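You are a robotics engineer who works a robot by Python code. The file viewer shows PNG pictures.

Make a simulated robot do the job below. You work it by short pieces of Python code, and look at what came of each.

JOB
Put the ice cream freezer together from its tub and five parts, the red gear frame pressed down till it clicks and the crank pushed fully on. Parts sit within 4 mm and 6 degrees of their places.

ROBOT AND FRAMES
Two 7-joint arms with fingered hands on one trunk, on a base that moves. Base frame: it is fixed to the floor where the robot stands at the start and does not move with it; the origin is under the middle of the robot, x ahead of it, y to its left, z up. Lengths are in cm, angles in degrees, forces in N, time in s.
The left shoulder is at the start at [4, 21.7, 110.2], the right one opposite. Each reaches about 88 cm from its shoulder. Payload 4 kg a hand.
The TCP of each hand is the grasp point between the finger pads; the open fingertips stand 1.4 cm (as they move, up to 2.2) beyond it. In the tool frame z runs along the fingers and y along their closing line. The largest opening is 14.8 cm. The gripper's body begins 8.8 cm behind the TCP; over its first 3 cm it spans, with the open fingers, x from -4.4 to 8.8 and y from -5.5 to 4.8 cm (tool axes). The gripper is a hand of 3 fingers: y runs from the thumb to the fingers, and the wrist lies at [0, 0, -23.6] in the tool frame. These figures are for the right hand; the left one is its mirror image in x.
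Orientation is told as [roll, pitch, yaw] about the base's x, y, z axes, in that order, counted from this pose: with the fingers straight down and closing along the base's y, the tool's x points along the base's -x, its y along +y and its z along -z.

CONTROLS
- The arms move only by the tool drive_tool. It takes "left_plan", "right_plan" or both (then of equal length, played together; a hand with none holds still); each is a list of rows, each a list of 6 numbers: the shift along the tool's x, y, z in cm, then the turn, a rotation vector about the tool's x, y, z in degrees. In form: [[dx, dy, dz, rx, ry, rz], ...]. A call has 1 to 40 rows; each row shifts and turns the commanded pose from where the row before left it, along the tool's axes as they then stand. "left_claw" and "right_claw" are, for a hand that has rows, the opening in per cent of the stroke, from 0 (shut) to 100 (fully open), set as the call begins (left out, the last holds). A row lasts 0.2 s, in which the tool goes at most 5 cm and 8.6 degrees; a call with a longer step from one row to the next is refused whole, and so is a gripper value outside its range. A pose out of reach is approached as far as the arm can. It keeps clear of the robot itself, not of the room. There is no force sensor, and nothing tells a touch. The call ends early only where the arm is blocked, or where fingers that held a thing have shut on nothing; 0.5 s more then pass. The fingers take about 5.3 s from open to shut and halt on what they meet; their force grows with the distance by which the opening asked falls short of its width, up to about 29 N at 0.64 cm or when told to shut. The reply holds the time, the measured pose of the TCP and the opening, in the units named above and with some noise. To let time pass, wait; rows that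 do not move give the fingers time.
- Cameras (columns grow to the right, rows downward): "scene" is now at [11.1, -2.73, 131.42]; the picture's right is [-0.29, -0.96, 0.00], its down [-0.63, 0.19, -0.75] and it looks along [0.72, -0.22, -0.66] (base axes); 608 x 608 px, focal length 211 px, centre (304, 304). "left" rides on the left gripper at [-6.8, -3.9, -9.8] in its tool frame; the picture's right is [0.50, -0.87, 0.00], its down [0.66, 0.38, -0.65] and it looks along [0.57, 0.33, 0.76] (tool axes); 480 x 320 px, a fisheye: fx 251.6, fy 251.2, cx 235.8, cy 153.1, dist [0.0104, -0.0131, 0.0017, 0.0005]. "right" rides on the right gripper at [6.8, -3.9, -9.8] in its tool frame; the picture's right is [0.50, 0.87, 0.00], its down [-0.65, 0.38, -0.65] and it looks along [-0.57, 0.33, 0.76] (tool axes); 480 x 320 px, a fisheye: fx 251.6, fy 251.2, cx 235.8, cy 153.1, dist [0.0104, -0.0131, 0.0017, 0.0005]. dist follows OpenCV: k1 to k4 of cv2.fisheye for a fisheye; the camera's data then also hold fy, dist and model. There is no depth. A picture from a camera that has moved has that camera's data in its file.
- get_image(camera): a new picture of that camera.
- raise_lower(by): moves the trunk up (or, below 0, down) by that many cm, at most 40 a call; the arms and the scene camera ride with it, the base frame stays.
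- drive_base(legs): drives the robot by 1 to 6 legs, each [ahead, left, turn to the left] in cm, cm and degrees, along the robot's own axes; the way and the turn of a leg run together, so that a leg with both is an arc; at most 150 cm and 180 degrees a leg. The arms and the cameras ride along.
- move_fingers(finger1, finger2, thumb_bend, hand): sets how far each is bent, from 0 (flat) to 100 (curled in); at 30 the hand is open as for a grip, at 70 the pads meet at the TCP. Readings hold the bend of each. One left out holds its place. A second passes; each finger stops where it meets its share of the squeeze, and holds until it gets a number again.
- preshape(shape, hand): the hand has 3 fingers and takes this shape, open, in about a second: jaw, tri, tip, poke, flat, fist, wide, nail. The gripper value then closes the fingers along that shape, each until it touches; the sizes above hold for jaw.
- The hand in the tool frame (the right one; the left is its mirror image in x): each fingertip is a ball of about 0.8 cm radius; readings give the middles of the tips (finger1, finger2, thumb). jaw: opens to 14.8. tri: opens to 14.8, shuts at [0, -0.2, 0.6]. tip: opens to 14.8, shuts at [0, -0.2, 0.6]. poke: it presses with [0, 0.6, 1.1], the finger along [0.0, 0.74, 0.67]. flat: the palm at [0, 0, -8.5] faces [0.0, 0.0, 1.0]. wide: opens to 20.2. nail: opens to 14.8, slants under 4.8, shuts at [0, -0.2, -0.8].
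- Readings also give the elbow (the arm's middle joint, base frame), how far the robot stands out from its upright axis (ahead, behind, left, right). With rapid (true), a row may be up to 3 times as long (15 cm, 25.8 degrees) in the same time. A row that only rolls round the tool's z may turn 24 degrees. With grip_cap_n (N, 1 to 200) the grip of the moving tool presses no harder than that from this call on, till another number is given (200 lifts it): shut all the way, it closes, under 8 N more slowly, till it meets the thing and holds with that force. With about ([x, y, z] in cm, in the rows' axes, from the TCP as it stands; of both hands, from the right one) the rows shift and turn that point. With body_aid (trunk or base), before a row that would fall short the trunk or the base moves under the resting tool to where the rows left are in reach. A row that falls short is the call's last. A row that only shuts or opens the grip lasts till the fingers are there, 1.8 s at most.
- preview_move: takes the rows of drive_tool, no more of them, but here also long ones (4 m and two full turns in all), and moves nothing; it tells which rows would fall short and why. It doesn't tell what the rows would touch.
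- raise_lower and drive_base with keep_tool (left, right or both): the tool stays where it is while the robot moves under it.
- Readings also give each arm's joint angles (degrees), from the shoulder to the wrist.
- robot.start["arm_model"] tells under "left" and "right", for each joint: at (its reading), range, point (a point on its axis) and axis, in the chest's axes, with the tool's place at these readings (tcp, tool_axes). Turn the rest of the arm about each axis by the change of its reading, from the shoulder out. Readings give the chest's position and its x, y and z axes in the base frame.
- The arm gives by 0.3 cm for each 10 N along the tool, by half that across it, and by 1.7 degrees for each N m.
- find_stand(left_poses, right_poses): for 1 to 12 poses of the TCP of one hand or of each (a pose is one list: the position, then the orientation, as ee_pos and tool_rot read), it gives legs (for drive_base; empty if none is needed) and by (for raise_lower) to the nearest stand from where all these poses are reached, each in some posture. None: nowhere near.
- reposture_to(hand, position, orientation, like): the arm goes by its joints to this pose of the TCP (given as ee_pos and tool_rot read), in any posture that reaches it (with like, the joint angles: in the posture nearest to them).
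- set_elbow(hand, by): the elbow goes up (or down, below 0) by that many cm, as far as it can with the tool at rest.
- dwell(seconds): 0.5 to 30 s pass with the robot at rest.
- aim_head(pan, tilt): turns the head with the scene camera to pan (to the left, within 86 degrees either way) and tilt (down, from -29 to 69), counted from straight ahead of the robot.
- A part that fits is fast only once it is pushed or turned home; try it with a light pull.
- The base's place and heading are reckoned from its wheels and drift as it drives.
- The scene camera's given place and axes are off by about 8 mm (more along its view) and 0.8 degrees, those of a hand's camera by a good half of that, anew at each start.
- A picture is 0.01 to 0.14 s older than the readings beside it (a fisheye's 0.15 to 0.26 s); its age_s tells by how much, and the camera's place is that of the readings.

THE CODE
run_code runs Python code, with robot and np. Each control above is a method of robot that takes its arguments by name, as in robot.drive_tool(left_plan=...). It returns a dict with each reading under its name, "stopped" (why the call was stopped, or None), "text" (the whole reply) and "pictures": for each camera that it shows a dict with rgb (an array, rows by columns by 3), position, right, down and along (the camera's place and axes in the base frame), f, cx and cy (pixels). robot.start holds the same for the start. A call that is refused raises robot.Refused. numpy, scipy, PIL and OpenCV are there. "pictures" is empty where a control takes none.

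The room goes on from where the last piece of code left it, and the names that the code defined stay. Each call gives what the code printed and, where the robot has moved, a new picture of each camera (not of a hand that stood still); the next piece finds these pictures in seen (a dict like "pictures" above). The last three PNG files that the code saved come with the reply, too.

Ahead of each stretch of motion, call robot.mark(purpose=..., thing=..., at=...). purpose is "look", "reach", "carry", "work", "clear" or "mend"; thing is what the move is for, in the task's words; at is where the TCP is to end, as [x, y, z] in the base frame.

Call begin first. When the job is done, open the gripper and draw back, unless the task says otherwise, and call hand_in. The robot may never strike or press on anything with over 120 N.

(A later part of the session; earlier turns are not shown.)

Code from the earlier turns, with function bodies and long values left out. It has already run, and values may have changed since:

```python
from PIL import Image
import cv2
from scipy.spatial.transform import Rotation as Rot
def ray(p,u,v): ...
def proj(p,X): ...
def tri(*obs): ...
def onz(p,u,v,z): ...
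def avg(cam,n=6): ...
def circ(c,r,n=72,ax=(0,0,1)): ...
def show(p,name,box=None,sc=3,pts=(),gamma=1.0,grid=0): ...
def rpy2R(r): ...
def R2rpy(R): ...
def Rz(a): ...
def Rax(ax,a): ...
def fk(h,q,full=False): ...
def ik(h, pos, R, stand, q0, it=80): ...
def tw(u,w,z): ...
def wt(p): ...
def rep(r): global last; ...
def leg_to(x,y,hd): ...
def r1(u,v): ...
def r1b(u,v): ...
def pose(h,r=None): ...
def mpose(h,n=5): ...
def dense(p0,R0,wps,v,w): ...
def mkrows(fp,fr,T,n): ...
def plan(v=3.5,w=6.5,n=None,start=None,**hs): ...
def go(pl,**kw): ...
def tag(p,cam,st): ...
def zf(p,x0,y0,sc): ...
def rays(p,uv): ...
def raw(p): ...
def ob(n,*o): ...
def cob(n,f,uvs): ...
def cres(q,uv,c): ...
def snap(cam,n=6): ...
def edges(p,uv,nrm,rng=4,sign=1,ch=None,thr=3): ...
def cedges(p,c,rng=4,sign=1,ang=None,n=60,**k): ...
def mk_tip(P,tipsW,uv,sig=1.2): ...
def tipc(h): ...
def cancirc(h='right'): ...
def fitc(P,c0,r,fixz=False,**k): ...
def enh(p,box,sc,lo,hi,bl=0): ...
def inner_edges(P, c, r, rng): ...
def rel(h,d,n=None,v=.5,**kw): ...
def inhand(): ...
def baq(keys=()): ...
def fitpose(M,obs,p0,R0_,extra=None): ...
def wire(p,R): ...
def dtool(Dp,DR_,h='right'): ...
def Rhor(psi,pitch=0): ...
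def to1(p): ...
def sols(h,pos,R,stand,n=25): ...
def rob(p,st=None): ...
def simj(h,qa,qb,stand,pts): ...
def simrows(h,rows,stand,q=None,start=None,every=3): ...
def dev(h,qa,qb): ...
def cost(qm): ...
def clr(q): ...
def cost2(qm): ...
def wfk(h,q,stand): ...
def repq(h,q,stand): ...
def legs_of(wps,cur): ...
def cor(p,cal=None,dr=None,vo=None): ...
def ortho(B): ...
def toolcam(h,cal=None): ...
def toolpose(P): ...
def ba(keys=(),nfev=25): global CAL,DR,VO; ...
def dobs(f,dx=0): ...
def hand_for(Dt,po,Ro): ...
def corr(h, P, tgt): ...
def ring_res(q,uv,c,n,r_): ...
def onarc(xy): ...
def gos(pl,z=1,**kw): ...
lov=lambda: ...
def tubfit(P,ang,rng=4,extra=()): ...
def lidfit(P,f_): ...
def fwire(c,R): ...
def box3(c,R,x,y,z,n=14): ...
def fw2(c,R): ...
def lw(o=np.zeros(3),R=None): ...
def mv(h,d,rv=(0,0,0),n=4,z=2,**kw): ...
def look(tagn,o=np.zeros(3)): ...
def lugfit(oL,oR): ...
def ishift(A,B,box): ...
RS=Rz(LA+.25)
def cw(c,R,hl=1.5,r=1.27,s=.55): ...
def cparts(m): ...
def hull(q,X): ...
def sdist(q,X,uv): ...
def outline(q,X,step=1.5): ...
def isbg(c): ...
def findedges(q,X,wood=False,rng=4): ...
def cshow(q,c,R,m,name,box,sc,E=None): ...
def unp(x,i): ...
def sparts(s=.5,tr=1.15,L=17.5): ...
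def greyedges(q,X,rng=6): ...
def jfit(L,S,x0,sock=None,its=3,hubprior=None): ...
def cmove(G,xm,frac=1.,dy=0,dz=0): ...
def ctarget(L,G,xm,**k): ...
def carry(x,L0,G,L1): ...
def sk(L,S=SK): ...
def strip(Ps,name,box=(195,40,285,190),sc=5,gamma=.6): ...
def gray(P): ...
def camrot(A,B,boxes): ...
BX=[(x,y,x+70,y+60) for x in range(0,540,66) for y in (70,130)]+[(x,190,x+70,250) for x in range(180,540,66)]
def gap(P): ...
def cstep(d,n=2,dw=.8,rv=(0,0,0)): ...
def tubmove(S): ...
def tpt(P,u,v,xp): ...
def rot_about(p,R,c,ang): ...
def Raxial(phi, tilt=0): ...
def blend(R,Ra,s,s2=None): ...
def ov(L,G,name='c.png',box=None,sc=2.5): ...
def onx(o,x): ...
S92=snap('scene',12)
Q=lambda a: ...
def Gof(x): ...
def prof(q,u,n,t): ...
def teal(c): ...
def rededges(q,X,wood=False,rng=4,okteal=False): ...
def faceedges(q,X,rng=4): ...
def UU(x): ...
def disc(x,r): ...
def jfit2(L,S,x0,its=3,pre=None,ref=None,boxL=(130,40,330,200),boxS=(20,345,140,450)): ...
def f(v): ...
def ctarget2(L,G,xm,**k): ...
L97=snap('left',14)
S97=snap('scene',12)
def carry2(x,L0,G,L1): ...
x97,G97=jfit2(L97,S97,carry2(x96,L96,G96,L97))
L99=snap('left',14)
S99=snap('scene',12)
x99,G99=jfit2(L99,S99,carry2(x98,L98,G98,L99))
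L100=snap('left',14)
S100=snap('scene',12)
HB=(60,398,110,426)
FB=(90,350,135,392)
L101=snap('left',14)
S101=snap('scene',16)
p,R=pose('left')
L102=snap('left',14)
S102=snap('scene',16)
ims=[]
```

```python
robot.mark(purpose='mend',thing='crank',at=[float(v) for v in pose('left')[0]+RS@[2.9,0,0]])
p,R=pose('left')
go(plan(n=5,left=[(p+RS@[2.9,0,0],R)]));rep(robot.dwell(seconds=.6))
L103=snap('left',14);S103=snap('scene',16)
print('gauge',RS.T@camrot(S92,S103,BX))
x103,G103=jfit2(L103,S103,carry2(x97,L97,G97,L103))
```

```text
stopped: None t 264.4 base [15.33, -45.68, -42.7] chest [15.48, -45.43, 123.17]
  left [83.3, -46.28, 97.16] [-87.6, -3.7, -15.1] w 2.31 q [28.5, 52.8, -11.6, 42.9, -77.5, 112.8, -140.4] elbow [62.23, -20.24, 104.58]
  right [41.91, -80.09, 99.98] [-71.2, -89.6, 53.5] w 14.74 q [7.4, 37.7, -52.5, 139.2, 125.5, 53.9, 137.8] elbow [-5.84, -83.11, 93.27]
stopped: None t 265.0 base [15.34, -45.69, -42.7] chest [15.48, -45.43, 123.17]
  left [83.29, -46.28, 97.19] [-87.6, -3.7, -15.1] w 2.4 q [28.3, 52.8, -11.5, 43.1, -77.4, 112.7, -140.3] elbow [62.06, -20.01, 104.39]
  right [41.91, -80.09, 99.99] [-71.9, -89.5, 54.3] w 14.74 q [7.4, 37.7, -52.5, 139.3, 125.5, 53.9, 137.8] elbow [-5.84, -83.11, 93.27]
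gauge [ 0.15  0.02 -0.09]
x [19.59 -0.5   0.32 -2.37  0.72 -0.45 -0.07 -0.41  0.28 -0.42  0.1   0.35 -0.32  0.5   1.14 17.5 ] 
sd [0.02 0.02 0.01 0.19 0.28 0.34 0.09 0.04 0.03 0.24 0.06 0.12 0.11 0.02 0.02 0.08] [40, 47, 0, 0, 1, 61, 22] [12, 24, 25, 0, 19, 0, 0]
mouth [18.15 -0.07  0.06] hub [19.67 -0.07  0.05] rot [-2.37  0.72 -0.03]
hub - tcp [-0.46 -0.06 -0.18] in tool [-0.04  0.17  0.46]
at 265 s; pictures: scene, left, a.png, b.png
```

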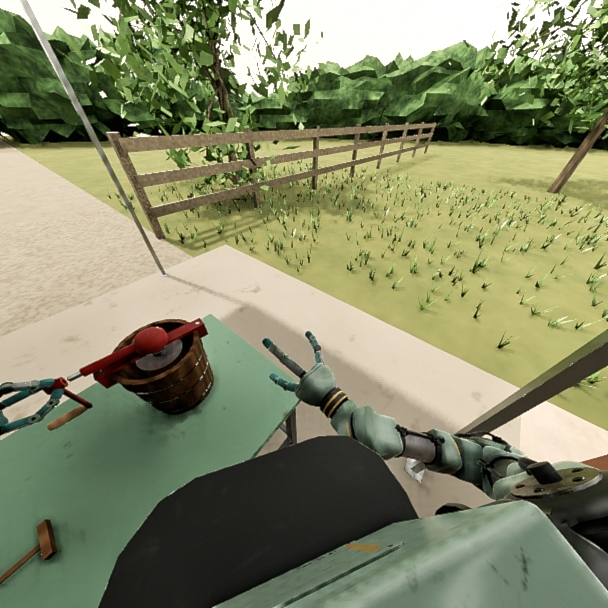

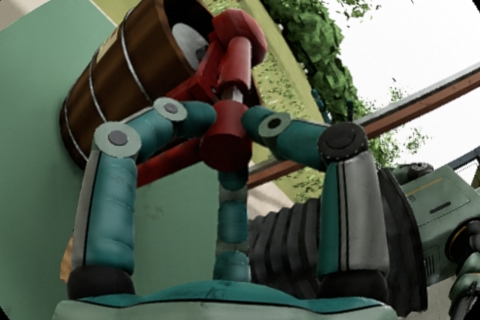

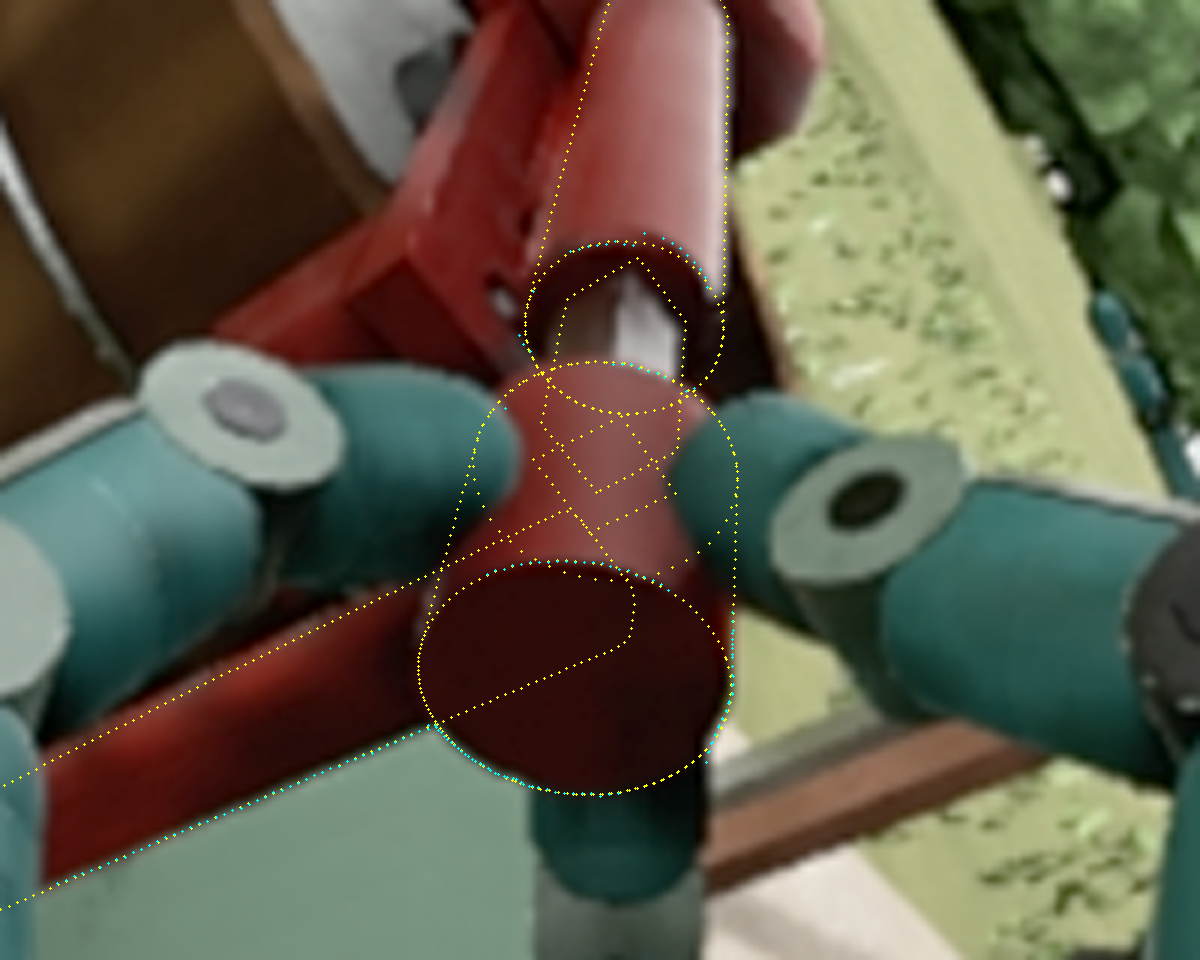

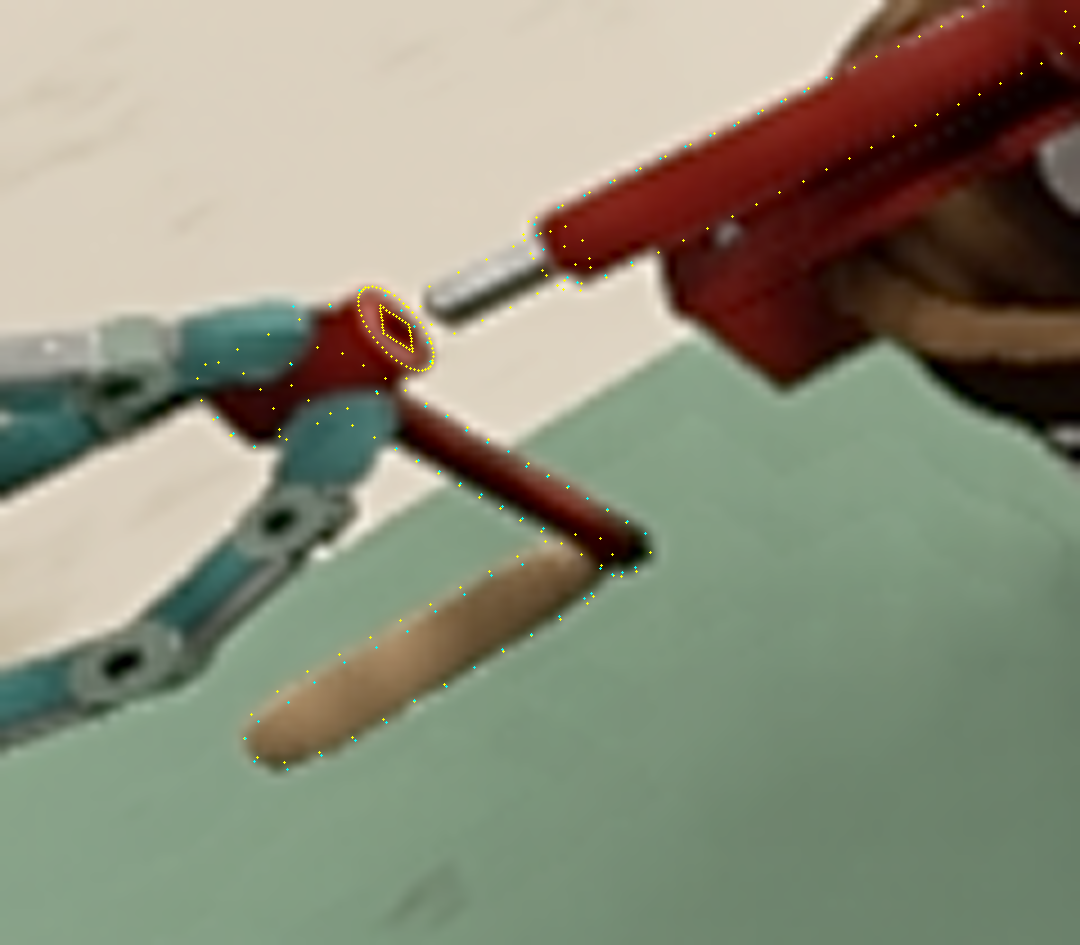

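```python
robot.mark(purpose='work',thing='crank',at=[82.36,-49.35,97.15])
p,R=pose('left');R1_=Rot.from_rotvec(RS@[2.2,-.4,0],degrees=True).as_matrix()@R
go(plan(n=8,left=[(p+RS@[-.4,.06,-.04],R1_),(p+RS@[-2.45,.06,-.04],R1_)]));rep(robot.dwell(seconds=.5))
L104=snap('left',14);S104=snap('scene',16)
print('gauge',RS.T@camrot(S103,S104,BX),'handle',ishift(S102,S104,HB),'frame',ishift(S102,S104,FB))
def gstrip(Ls,name='c.png'):
    Image.fromarray(np.hstack([cv2.resize((255*(np.asarray(L['rgb'])[70:140,200:265]/255.)**.7).astype(np.uint8),None,fx=5,fy=5,interpolation=cv2.INTER_CUBIC) for L in Ls])).save(name)
def dark(L):
    im=np.asarray(L['rgb']).astype(float)[84:112,228:235,0].mean(1);a,b=im[:4].mean(),im[-5:].mean();base=np.linspace(a,b,len(im));return ((base-im)/(base-25)).sum()
print([round(dark(L),2) for L in (L99,L100,L101,L102,L104)]);gstrip([L100,L101,L102,L104])
x104,G104=jfit2(L104,S104,carry2(x103,L103,G103,L104))
```

```text
stopped: None t 267.2 base [15.34, -45.69, -42.7] chest [15.48, -45.43, 123.17]
  left [82.5, -48.45, 96.99] [-87.2, -1.4, -15.0] w 2.37 q [26.8, 51.4, -10.0, 48.4, -76.2, 107.1, -132.9] elbow [61.58, -20.13, 104.01]
  right [41.91, -80.08, 99.98] [-71.6, -89.6, 53.9] w 14.74 q [7.4, 37.7, -52.5, 139.3, 125.5, 53.9, 137.8] elbow [-5.84, -83.11, 93.27]
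stopped: None t 267.7 base [15.34, -45.69, -42.7] chest [15.48, -45.43, 123.17]
  left [82.49, -48.47, 96.98] [-87.2, -1.4, -15.0] w 2.41 q [26.8, 51.4, -10.0, 48.4, -76.2, 107.1, -132.9] elbow [61.58, -20.13, 104.01]
  right [41.9, -80.09, 99.98] [-71.6, -89.6, 54.0] w 14.74 q [7.4, 37.7, -52.5, 139.2, 125.5, 53.9, 137.9] elbow [-5.84, -83.11, 93.27]
gauge [-0.02  0.05  0.04] handle [-1.34  1.65] frame [-0.01 -0.02]
[np.float64(0.03), np.float64(0.21), np.float64(1.15), np.float64(1.79), np.float64(5.91)]
x [17.3  -0.47  0.4   0.06  0.86  0.2  -0.07 -0.53  0.17 -0.4  -0.01  0.34 -0.41  0.5   1.19 17.5 ] 
sd [0.04 0.04 0.03 0.26 0.31 0.5  0.08 0.04 0.04 0.24 0.06 0.11 0.11 0.02 0.02 0.08] [28, 41, 0, 0, 8, 58, 8] [11, 25, 26, 0, 18, 0, 0]
mouth [15.85  0.05  0.25] hub [17.37  0.07  0.22] rot [0.06 0.86 0.6 ]
hub - tcp [-0.38 -0.13 -0.14] in tool [-0.12  0.13  0.39]
at 268 s; pictures: scene, left, c.png, a.png, b.png
```

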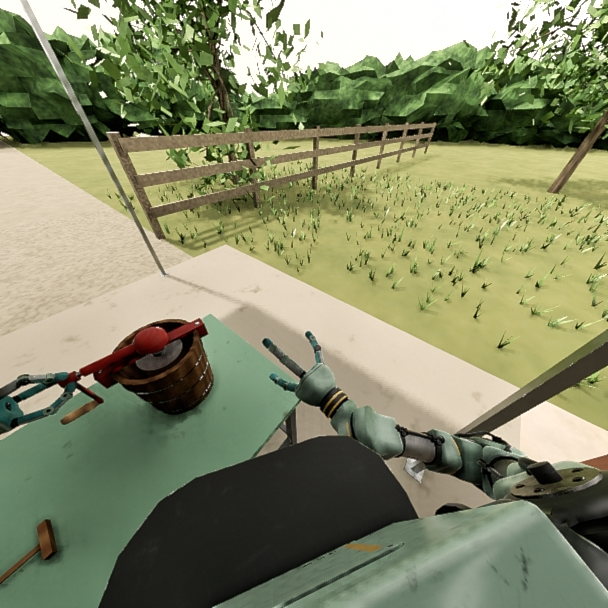

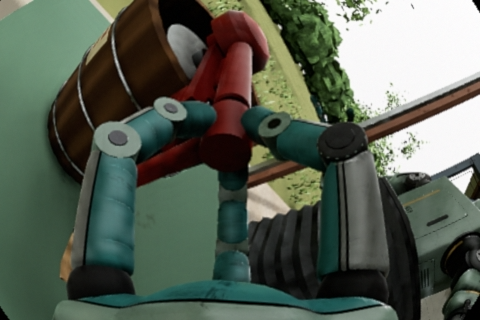

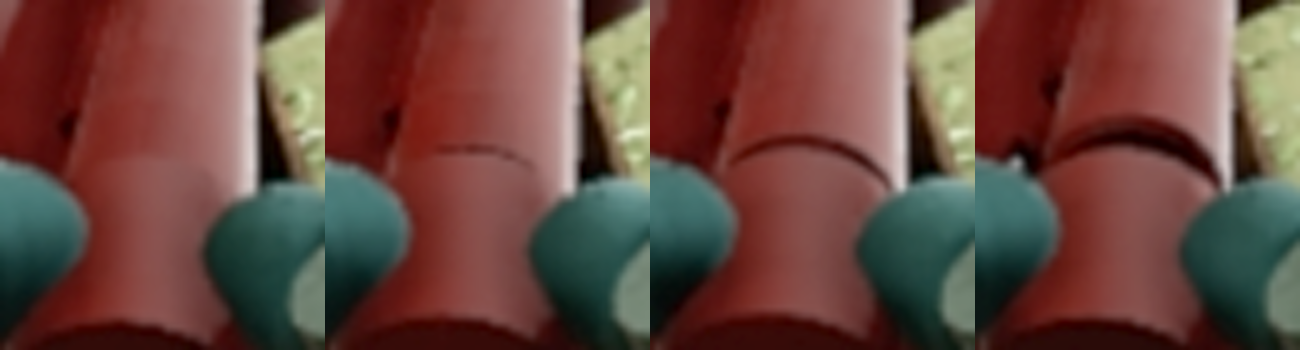

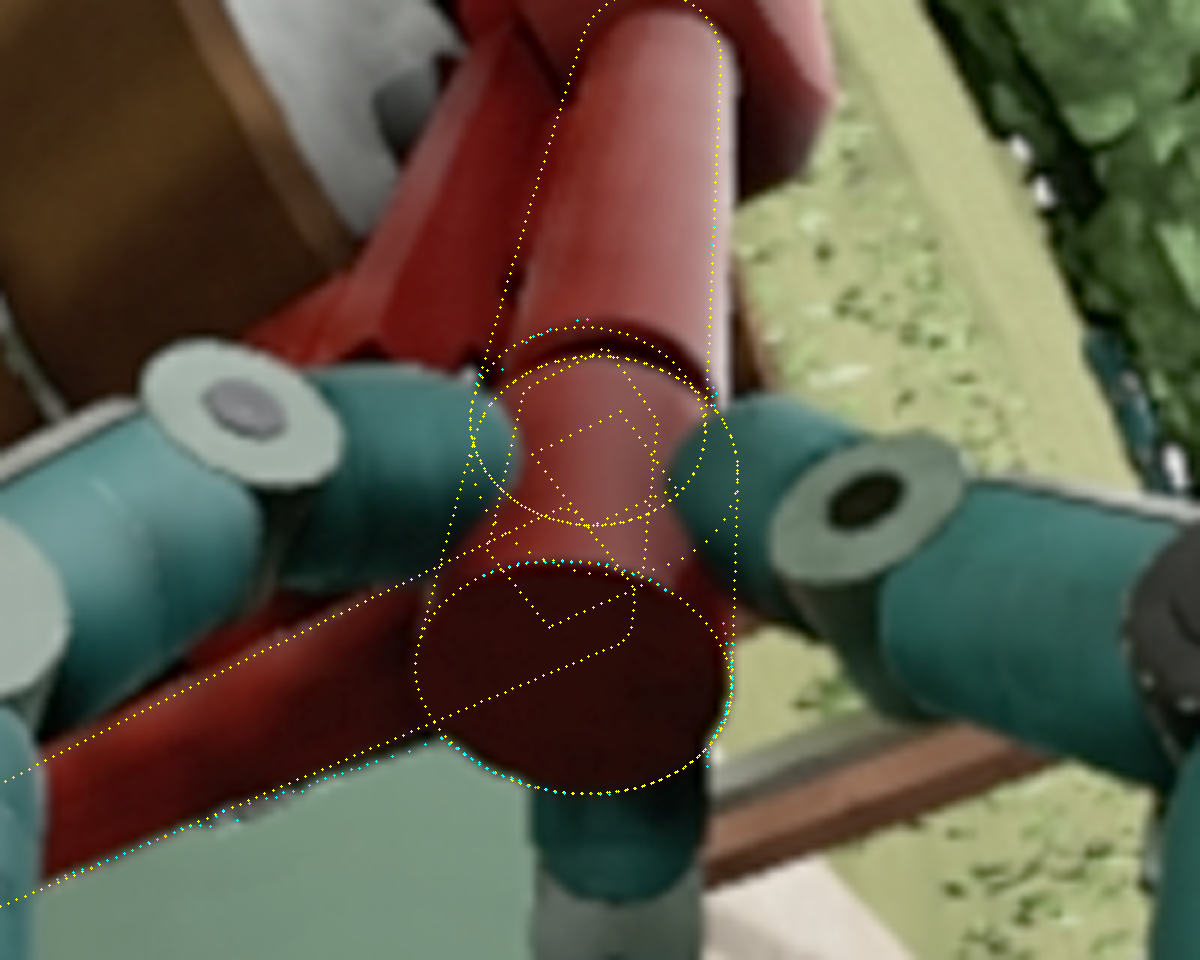

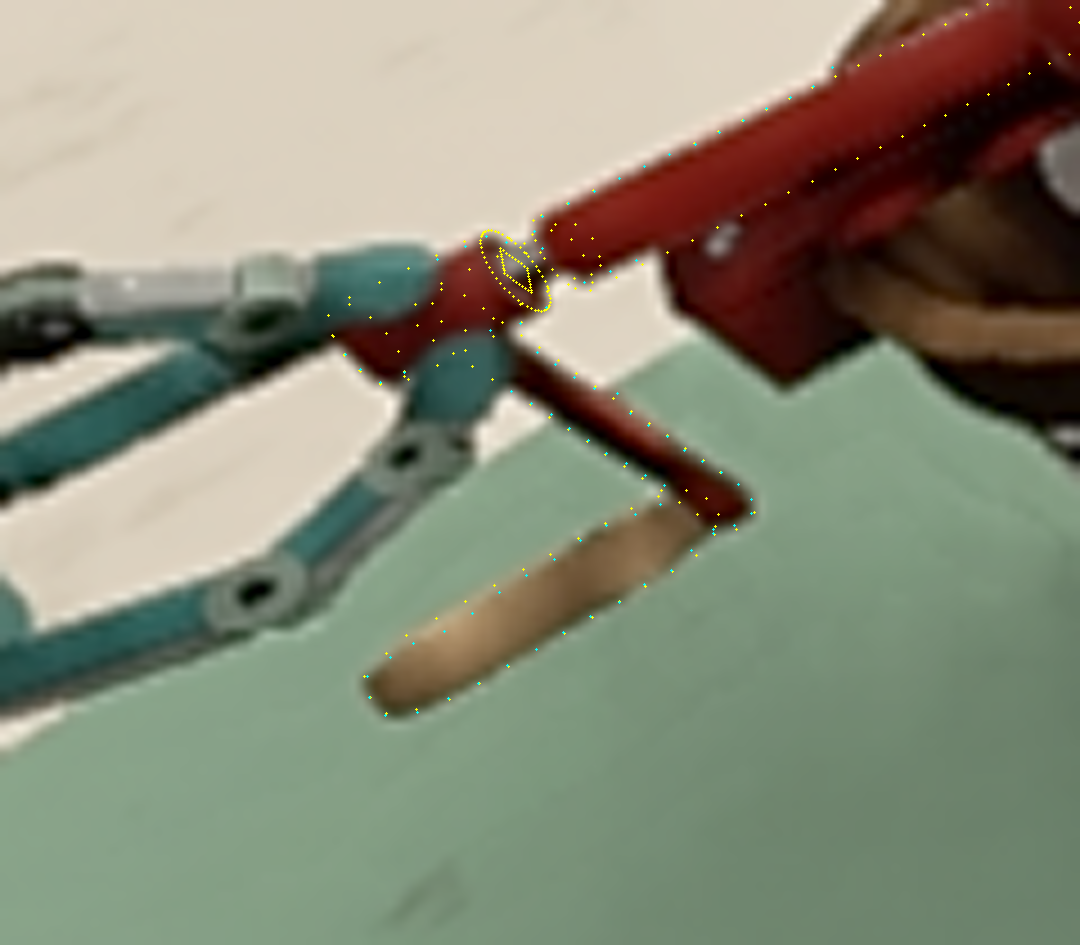

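```python
LOG=[(L104,S104)]
for k in range(7):
    p,R=pose('left');r=robot.drive_tool(**plan(n=1,left=[(p+RS@[-.2,0,0],R)]))
    r=robot.dwell(seconds=.5);last=r
    L=snap('left',12);S=snap('scene',14);g=RS.T@camrot(S103,S,BX);LOG.append((L,S))
    print(k,'gauge',g,'F',round(g[1]*15.7,1),'handle',ishift(S104,S,HB),'frame',ishift(S104,S,FB),'dark',round(dark(L),2))
    if g[1]*15.7>13: break
gstrip([l for l,s in LOG[1:]]);rep(r)
```

```text
0 gauge [ 0.08  0.05 -0.  ] F 0.8 handle [ 0.81 -0.75] frame [0.   0.01] dark 4.47
1 gauge [0.08 0.1  0.05] F 1.6 handle [ 0.9  -0.89] frame [ 0.06 -0.02] dark 2.99
2 gauge [ 0.02 -0.01  0.01] F -0.1 handle [ 2.57 -1.94] frame [ 0.11 -0.06] dark 1.36
3 gauge [0.05 0.07 0.03] F 1.1 handle [ 3.29 -2.43] frame [ 0.15 -0.04] dark 0.79
4 gauge [0.02 0.34 0.18] F 5.3 handle [ 3.88 -2.83] frame [ 0.42 -0.22] dark 0.42
5 gauge [0.09 0.73 0.33] F 11.5 handle [ 3.8  -2.76] frame [ 0.67 -0.36] dark 0.54
6 gauge [-0.05  0.95  0.37] F 14.8 handle [ 4.19 -3.04] frame [ 0.93 -0.53] dark 0.07
stopped: None t 277.2 base [15.34, -45.68, -42.7] chest [15.49, -45.36, 123.21]
  left [82.32, -49.34, 97.09] [-87.0, -1.4, -14.9] w 2.48 q [26.3, 50.8, -9.4, 50.6, -75.9, 104.6, -130.6] elbow [61.62, -20.37, 103.3]
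  right [41.81, -80.03, 100.04] [-73.2, -89.5, 55.5] w 14.74 q [7.5, 37.7, -52.5, 139.2, 125.5, 53.9, 137.9] elbow [-5.82, -83.0, 93.62]
at 277 s; pictures: scene, left
```

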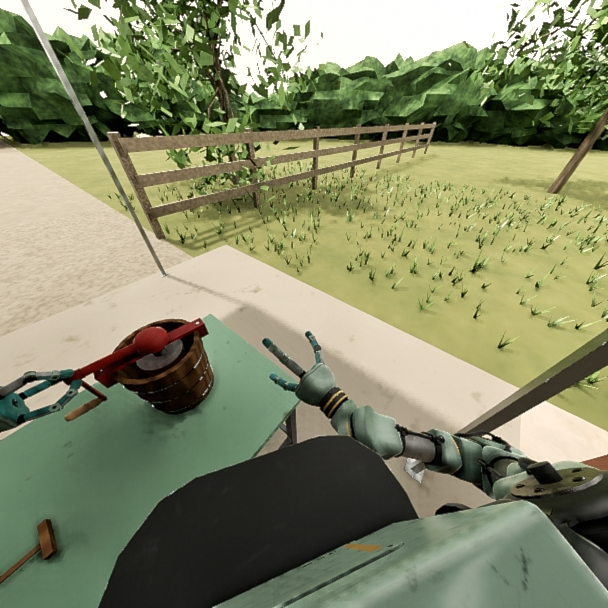

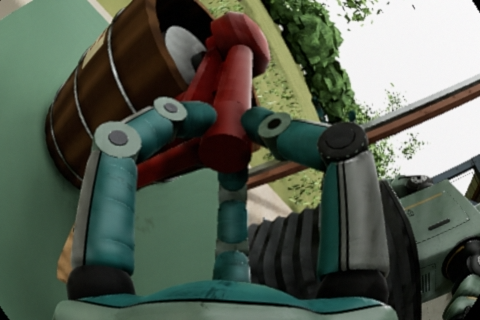

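```python
p,R=pose('left')
go(plan(n=3,left=[(p+RS@[-.62,0,0],R)]));rep(robot.dwell(seconds=.6))
L105=snap('left',12);S105=snap('scene',14);g=RS.T@camrot(S103,S105,BX)
print('gauge',g,'F',round(g[1]*15.7,1),'handle',ishift(S104,S105,HB),'frame',ishift(S104,S105,FB),'dark',round(dark(L105),2))
back=max(0,(g[1]*15.7-6)/27)
p,R=pose('left')
go(plan(n=3,left=[(p+RS@[back,0,-.03],R)]));rep(robot.dwell(seconds=.5))
L106=snap('left',12);S106=snap('scene',14);g=RS.T@camrot(S103,S106,BX)
print(back,'gauge',g,'F',round(g[1]*15.7,1),'handle',ishift(S104,S106,HB),'frame',ishift(S104,S106,FB),'dark',round(dark(L106),2))
gstrip([LOG[3][0],LOG[4][0],LOG[5][0],L105,L106],'a.png');print(last['left_fingertips'])
```

```text
stopped: None t 278.5 base [15.34, -45.68, -42.7] chest [15.58, -45.2, 123.09]
  left [82.3, -49.55, 97.27] [-87.0, -1.5, -14.8] w 2.49 q [25.7, 50.8, -8.9, 52.1, -75.6, 103.4, -129.2] elbow [61.4, -19.93, 103.03]
  right [41.86, -79.9, 99.91] [-75.2, -89.5, 57.5] w 14.74 q [7.4, 37.7, -52.4, 139.2, 125.5, 53.8, 138.0] elbow [-5.98, -82.69, 93.3]
stopped: None t 279.1 base [15.34, -45.68, -42.7] chest [15.57, -45.21, 123.09]
  left [82.31, -49.58, 97.28] [-87.0, -1.5, -14.8] w 2.49 q [25.8, 50.8, -8.9, 52.0, -75.6, 103.4, -129.2] elbow [61.58, -20.09, 103.46]
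  right [41.85, -79.92, 99.9] [-74.5, -89.4, 56.7] w 14.74 q [7.4, 37.7, -52.4, 139.2, 125.5, 53.9, 138.0] elbow [-5.98, -82.69, 93.3]
gauge [0.08 1.72 0.48] F 26.9 handle [ 5.   -3.92] frame [ 1.76 -1.45] dark 0.36
stopped: None t 280.3 base [15.33, -45.7, -42.7] chest [15.6, -45.41, 123.17]
  left [82.27, -49.42, 97.08] [-87.0, -1.4, -15.1] w 2.46 q [26.4, 50.9, -9.7, 50.2, -75.8, 104.9, -130.9] elbow [61.48, -20.18, 103.0]
  right [41.82, -80.0, 99.96] [-71.2, -89.4, 53.6] w 14.74 q [7.5, 37.7, -52.5, 139.2, 125.5, 53.9, 137.9] elbow [-5.98, -82.69, 93.3]
stopped: None t 280.9 base [15.34, -45.69, -42.7] chest [15.61, -45.42, 123.17]
  left [82.28, -49.41, 97.08] [-87.1, -1.4, -15.0] w 2.43 q [26.4, 50.9, -9.7, 50.3, -75.8, 104.9, -130.9] elbow [61.4, -20.49, 103.47]
  right [41.83, -79.98, 99.98] [-73.4, -89.5, 55.7] w 14.74 q [7.4, 37.7, -52.5, 139.2, 125.5, 53.9, 137.9] elbow [-5.98, -82.69, 93.3]
0.7757545817137041 gauge [0.02 0.55 0.14] F 8.6 handle [ 4.29 -3.08] frame [ 0.76 -0.42] dark 0.06
[[-1.6, 0.8, 0.39], [1.48, 0.81, 0.38], [-0.05, -1.41, 0.36]]
at 281 s; pictures: scene, a.png
```

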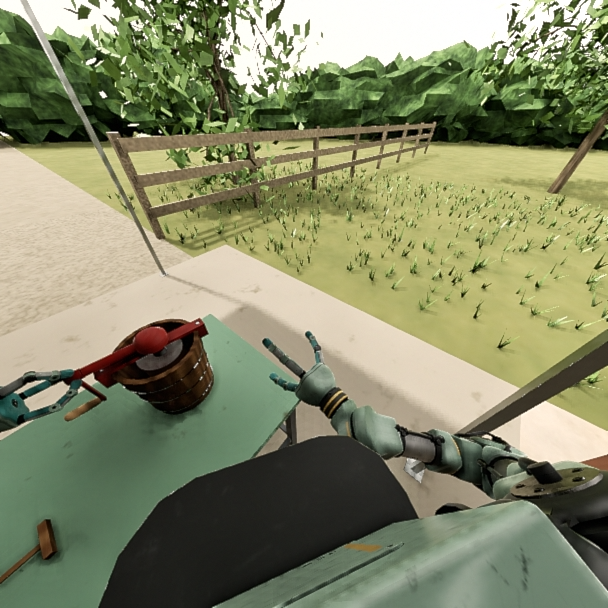

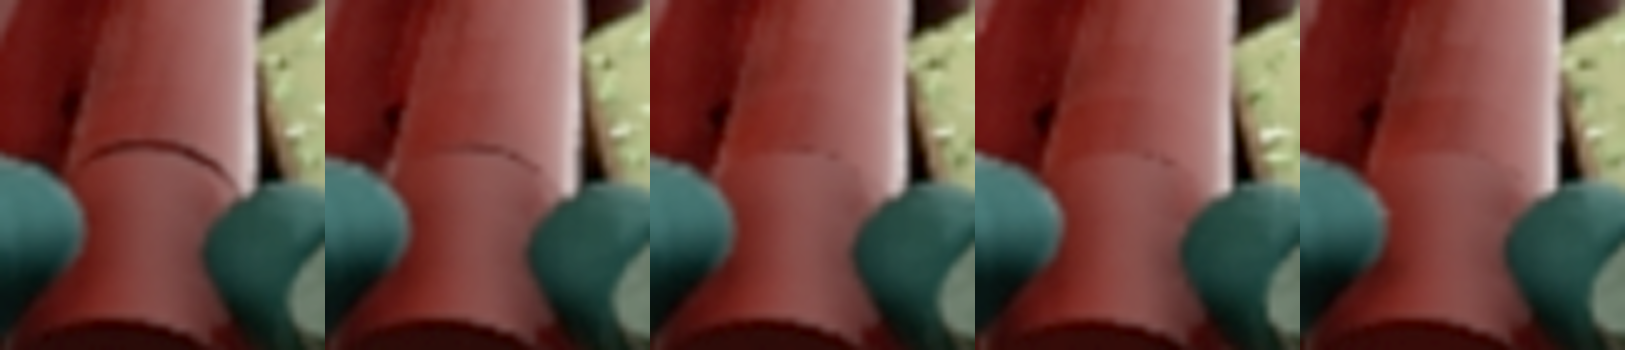

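```python
p,R=pose('left')
robot.mark(purpose='clear',thing='crank',at=[float(v) for v in p+RS@[9,16,4]])
r=robot.drive_tool(left_plan=[[0]*6]*2,left_claw=36);rep(r)
rep(robot.dwell(seconds=.5))
L107=snap('left',12);S107=snap('scene',14);g=RS.T@camrot(S103,S107,BX)
print('gauge',g,'handle',ishift(S104,S107,HB),'frame',ishift(S104,S107,FB),last['left_fingertips'])
show(cor(L107),'a.png',(130,40,330,200),6,gamma=.7);show(cor(S107),'b.png',(20,345,140,450),9,gamma=.7)
```

```text
stopped: None t 282.4 base [15.34, -45.69, -42.7] chest [15.5, -45.54, 123.11]
  left [82.33, -49.59, 96.97] [-87.1, -1.4, -15.1] w 5.3 q [26.6, 50.5, -9.8, 50.2, -75.9, 104.7, -130.9] elbow [61.33, -20.6, 103.21]
  right [41.79, -80.03, 99.95] [-71.7, -89.5, 54.0] w 14.74 q [7.4, 37.7, -52.5, 139.3, 125.5, 53.9, 137.8] elbow [-5.98, -82.69, 93.3]
stopped: None t 282.9 base [15.34, -45.69, -42.7] chest [15.5, -45.54, 123.11]
  left [82.33, -49.58, 96.96] [-87.1, -1.4, -15.1] w 5.34 q [26.6, 50.6, -9.8, 50.2, -75.9, 104.7, -130.9] elbow [61.53, -20.71, 103.25]
  right [41.79, -80.03, 99.95] [-72.0, -89.5, 54.2] w 14.74 q [7.4, 37.7, -52.5, 139.2, 125.5, 53.9, 137.8] elbow [-5.98, -82.69, 93.3]
gauge [-0.12 -0.08  0.06] handle [13.52 -7.3 ] frame [ 0.48 -0.31] [[-3.04, 1.69, 0.67], [3.1, 1.75, 0.57], [0.0, -3.53, 0.57]]
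at 283 s; pictures: scene, left, a.png, b.png
```

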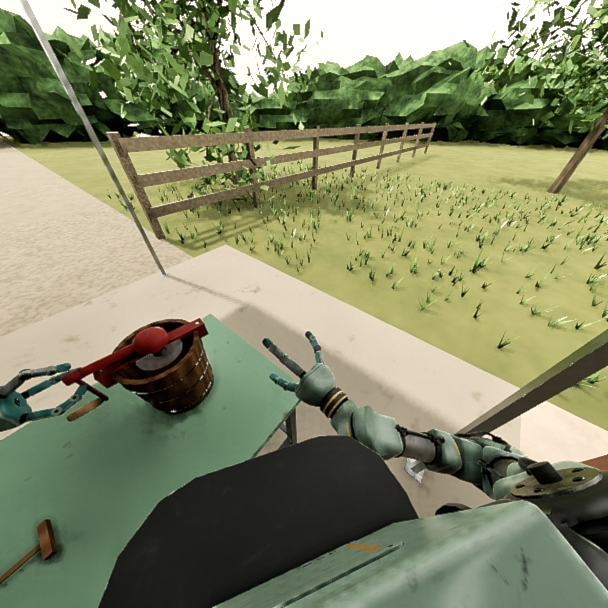

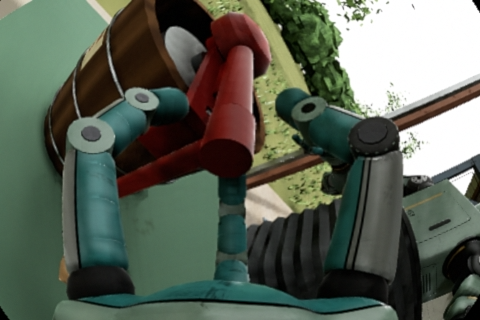

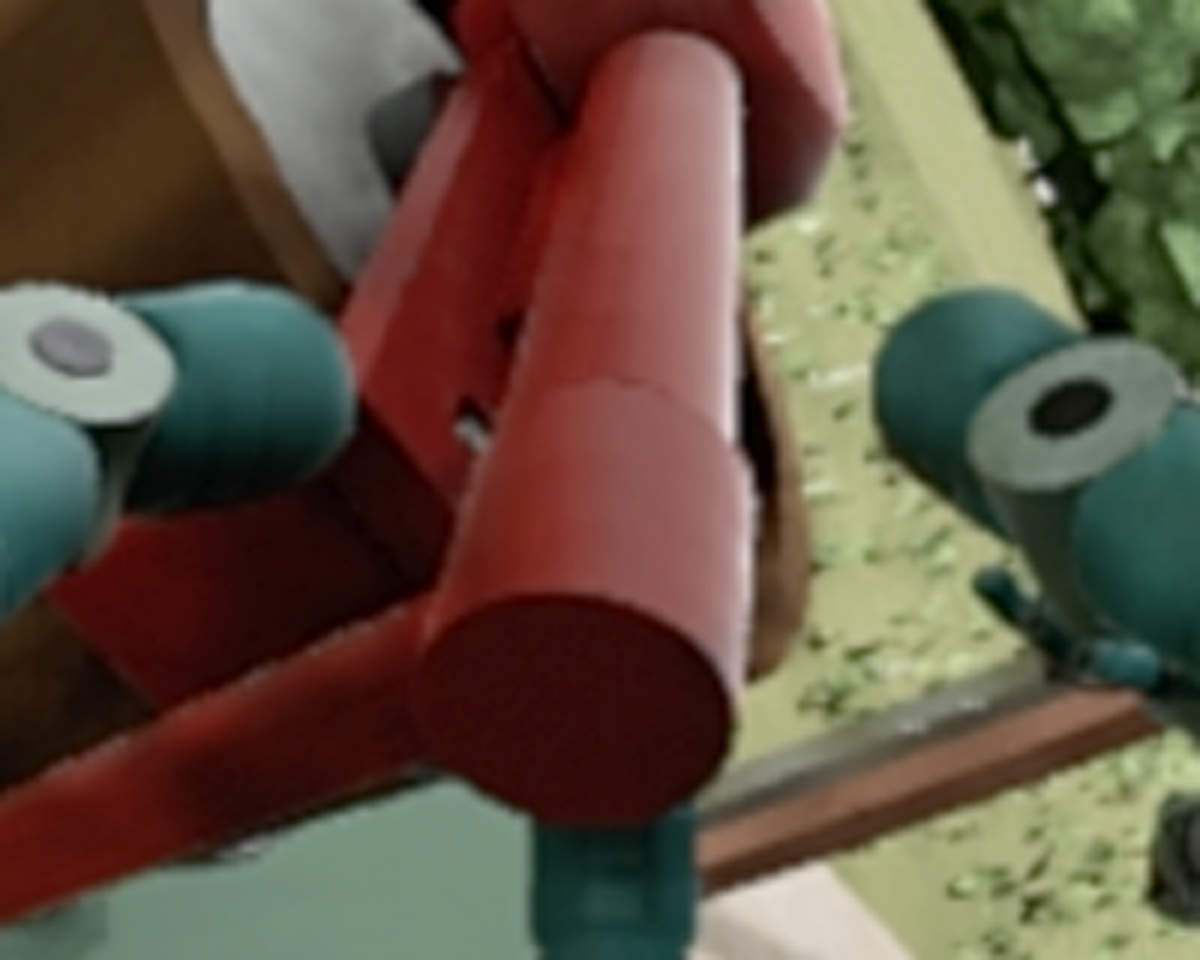

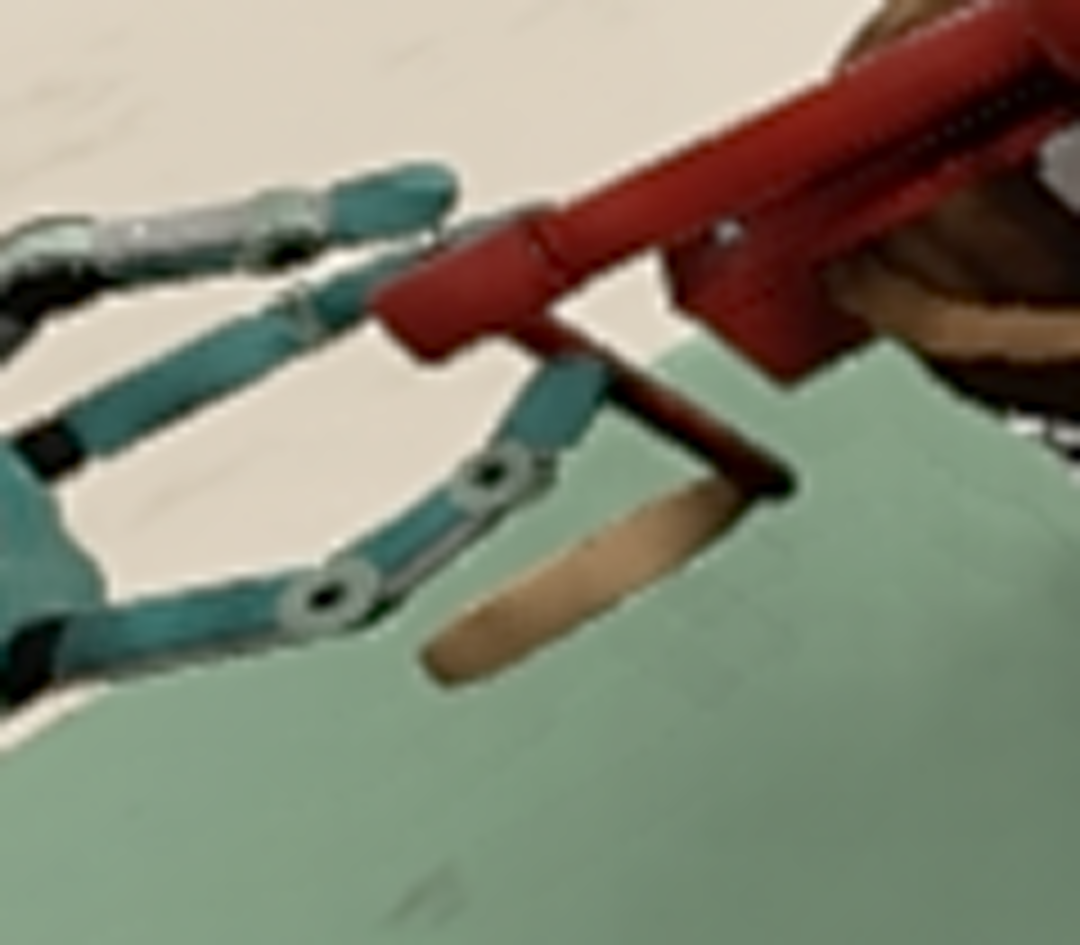

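```python
xx=x104.copy();xx[:6]=[16.4,-.45,.3,0,2,0];xx[6:9]=[-.15,-.45,.28]
x107,G107=jfit2(L107,S107,xx)
rep(robot.dwell(seconds=5))
L108=snap('left',12);S108=snap('scene',14)
print('scene handle',ishift(S107,S108,HB),'frame',ishift(S107,S108,FB),'| left hub',ishift(L107,L108,(198,130,258,182)),'housing',ishift(L107,L108,(200,10,280,80)),dark(L107),dark(L108))
gstrip([L106,L107,L108],'c.png')
```

```text
x [16.56 -0.48  0.29  0.8   2.14 -0.93  0.2  -0.24  0.29 -0.47 -0.08  0.26 -0.3   0.5   1.16 17.5 ] 
sd [0.03 0.03 0.02 0.19 0.23 0.4  0.16 0.06 0.07 0.25 0.06 0.11 0.11 0.02 0.03 0.08] [31, 37, 0, 0, 1, 85, 0] [11, 21, 26, 0, 16, 0, 0]
mouth [14.84 -0.22  0.05] hub [16.36 -0.23 -0.01] rot [ 0.79  2.14 -0.46]
hub - tcp [ 0.04 -0.11 -0.04] in tool [-0.11  0.05 -0.04]
stopped: None t 287.9 base [15.34, -45.69, -42.7] chest [15.5, -45.54, 123.11]
  left [82.33, -49.58, 96.97] [-87.1, -1.4, -15.1] w 5.34 q [26.6, 50.6, -9.8, 50.2, -75.9, 104.7, -130.9] elbow [61.6, -20.57, 103.47]
  right [41.79, -80.03, 99.96] [-72.1, -89.5, 54.3] w 14.74 q [7.4, 37.7, -52.5, 139.3, 125.5, 53.9, 137.8] elbow [-5.98, -82.69, 93.3]
scene handle [-0.01 -0.  ] frame [-0.03  0.02] | left hub [-0.04  0.04] housing [-0.05  0.02] 0.7667651078649556 0.6694808748403788
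at 288 s; pictures: scene, a.png, b.png, c.png
```

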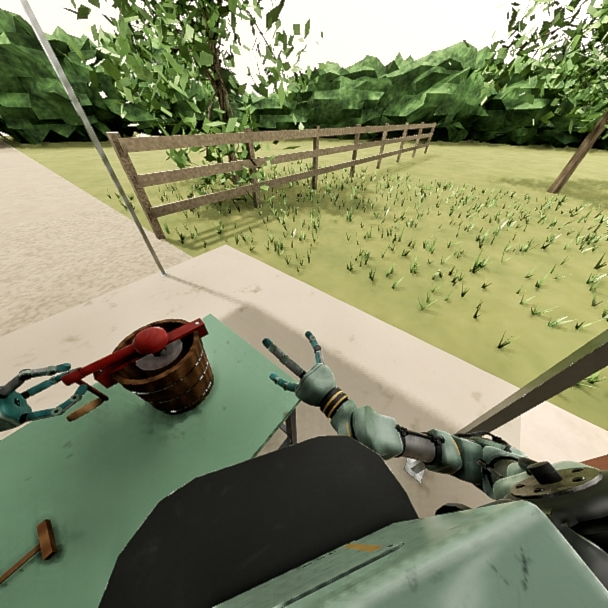

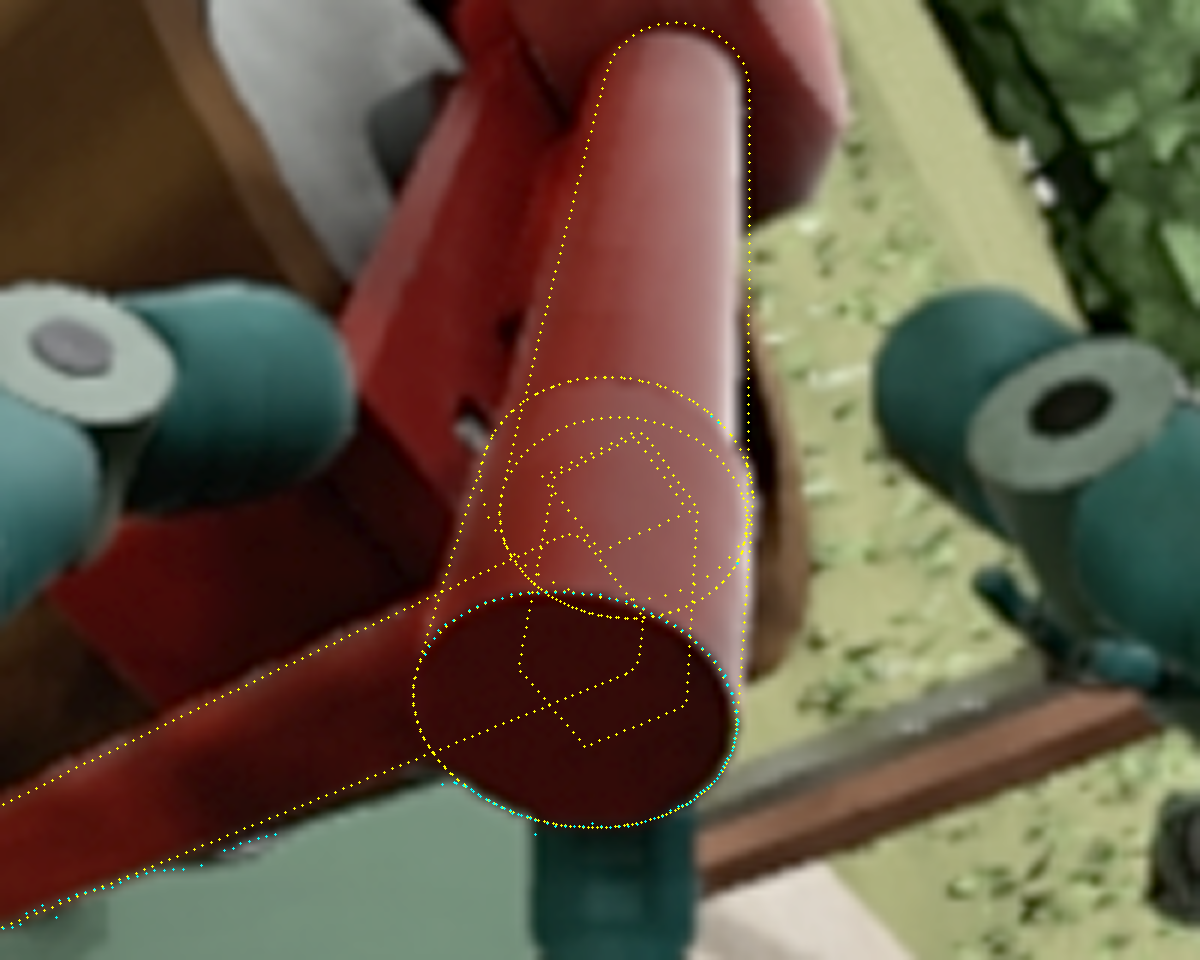

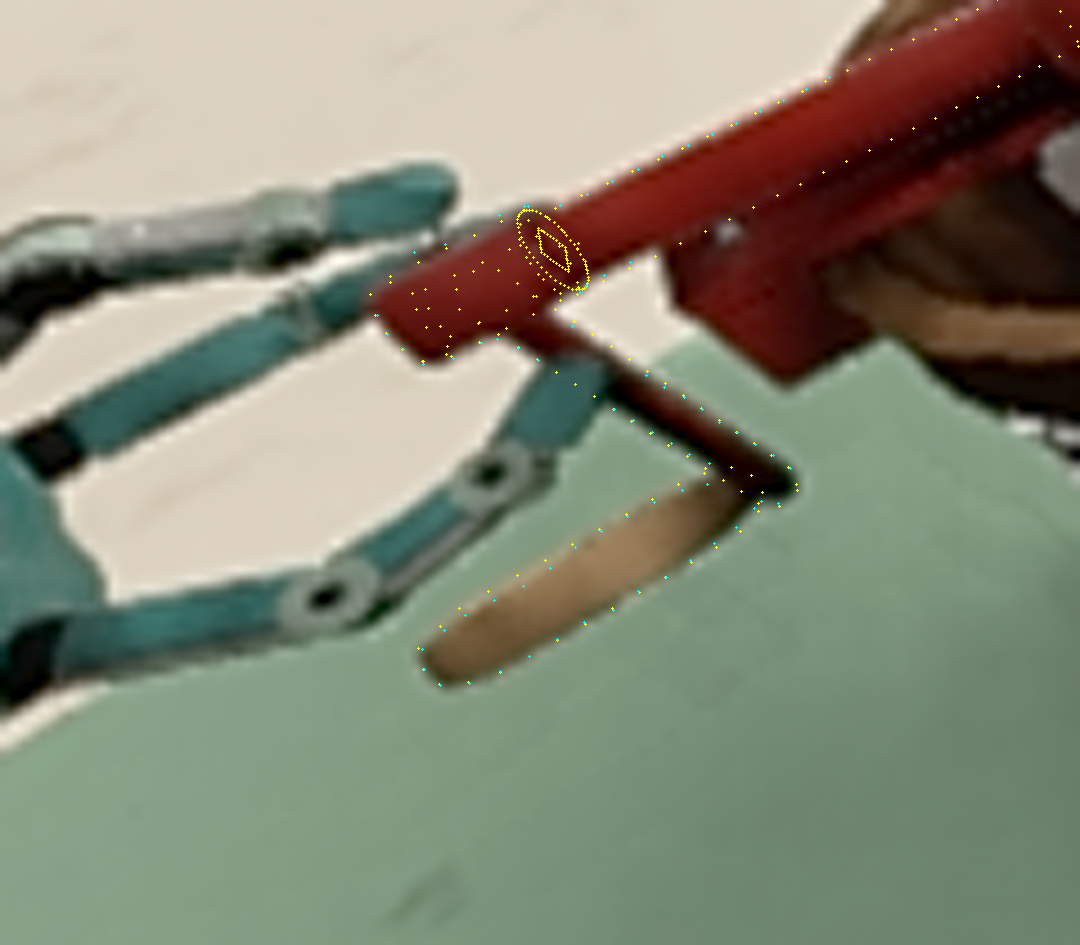

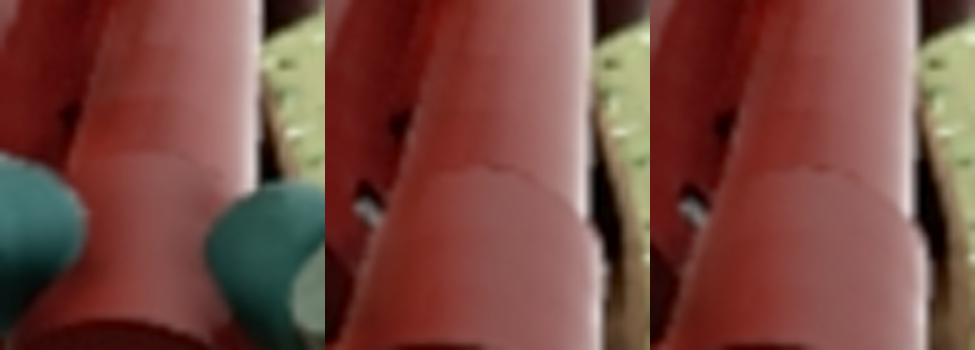

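```python
p,R=pose('left')
Rw=lambda a:Rz(a)@R
wp=[(p+RS@[3.0,0,.1],R),(p+RS@[4.4,.6,.5],Rw(3)),(p+RS@[5.6,3,1.8],Rw(9)),(p+RS@[7,10,4.5],Rw(22)),(p+RS@[8,20,6],Rw(38))]
plc=plan(v=2.2,w=5,left=wp);print(len(plc['left_plan']));print(robot.preview_move(**plc)['text'][:500])
c,Rc,cs,Rs=G107
pp,RR=p.copy(),R.copy()
for row in plc['left_plan']:
    pp=pp+RR@row[:3];RR=RR@Rot.from_rotvec(row[3:],degrees=True).as_matrix()
    tips=[RS.T@(pp+RR@np.array(t)-c) for t in ([-3.04,1.69,.67],[3.1,1.75,.6],[0,-3.5,.6],[-7.1,4.1,.6],[7.1,4.1,.6])]
    print(np.round(tips,1).tolist())
```

```text
14
every row is in reach
left fingertips at the last pose, as now bent (base frame): [[68.1, -35.9, 101.4], [62.6, -38.2, 101.1], [65.3, -37.4, 106.5]]
[[0.4, -3.0, -1.6], [0.4, 3.1, -1.8], [0.2, 0.2, 3.6], [0.7, -7.1, -3.9], [0.5, 7.1, -4.2]]
[[2.0, -3.0, -1.5], [2.0, 3.2, -1.7], [1.7, 0.2, 3.6], [2.2, -7.1, -3.8], [2.1, 7.1, -4.1]]
[[4.0, -2.3, -1.1], [3.7, 3.8, -1.3], [3.6, 0.8, 4.0], [4.4, -6.4, -3.4], [3.6, 7.8, -3.8]]
[[5.2, -0.9, -0.2], [4.5, 5.2, -0.4], [4.6, 2.3, 4.9], [5.9, -4.9, -2.5], [4.1, 9.2, -2.9]]
[[6.0, 1.0, 0.6], [4.9, 7.0, 0.4], [5.2, 4.0, 5.8], [7.0, -3.0, -1.7], [4.2, 10.9, -2.0]]
[[6.6, 2.8, 1.5], [5.1, 8.8, 1.3], [5.6, 5.8, 6.6], [7.9, -1.1, -0.8], [4.3, 12.6, -1.2]]
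[[7.2, 4.8, 2.2], [5.3, 10.6, 2.0], [6.0, 7.7, 7.3], [8.6, 0.9, -0.1], [4.2, 14.4, -0.4]]
[[7.6, 6.7, 2.8], [5.4, 12.5, 2.6], [6.3, 9.6, 7.9], [9.3, 3.0, 0.5], [4.1, 16.2, 0.2]]
[[8.1, 8.7, 3.3], [5.6, 14.3, 3.1], [6.6, 11.5, 8.4], [10.0, 5.1, 1.0], [4.0, 17.9, 0.6]]
[[8.5, 10.8, 3.7], [5.7, 16.2, 3.5], [6.8, 13.5, 8.8], [10.6, 7.2, 1.4], [3.9, 19.7, 1.0]]
[[8.9, 12.9, 4.0], [5.7, 18.1, 3.8], [7.1, 15.5, 9.1], [11.2, 9.5, 1.7], [3.8, 21.5, 1.4]]
[[9.2, 15.0, 4.3], [5.8, 20.1, 4.1], [7.3, 17.5, 9.4], [11.7, 11.7, 2.0], [3.6, 23.4, 1.6]]
[[9.5, 16.6, 4.4], [5.8, 21.5, 4.2], [7.4, 19.0, 9.5], [12.1, 13.4, 2.1], [3.5, 24.7, 1.8]]
[[9.6, 17.5, 4.4], [5.8, 22.3, 4.2], [7.4, 19.8, 9.6], [12.3, 14.4, 2.1], [3.4, 25.5, 1.8]]
at 288 s; pictures: scene
```

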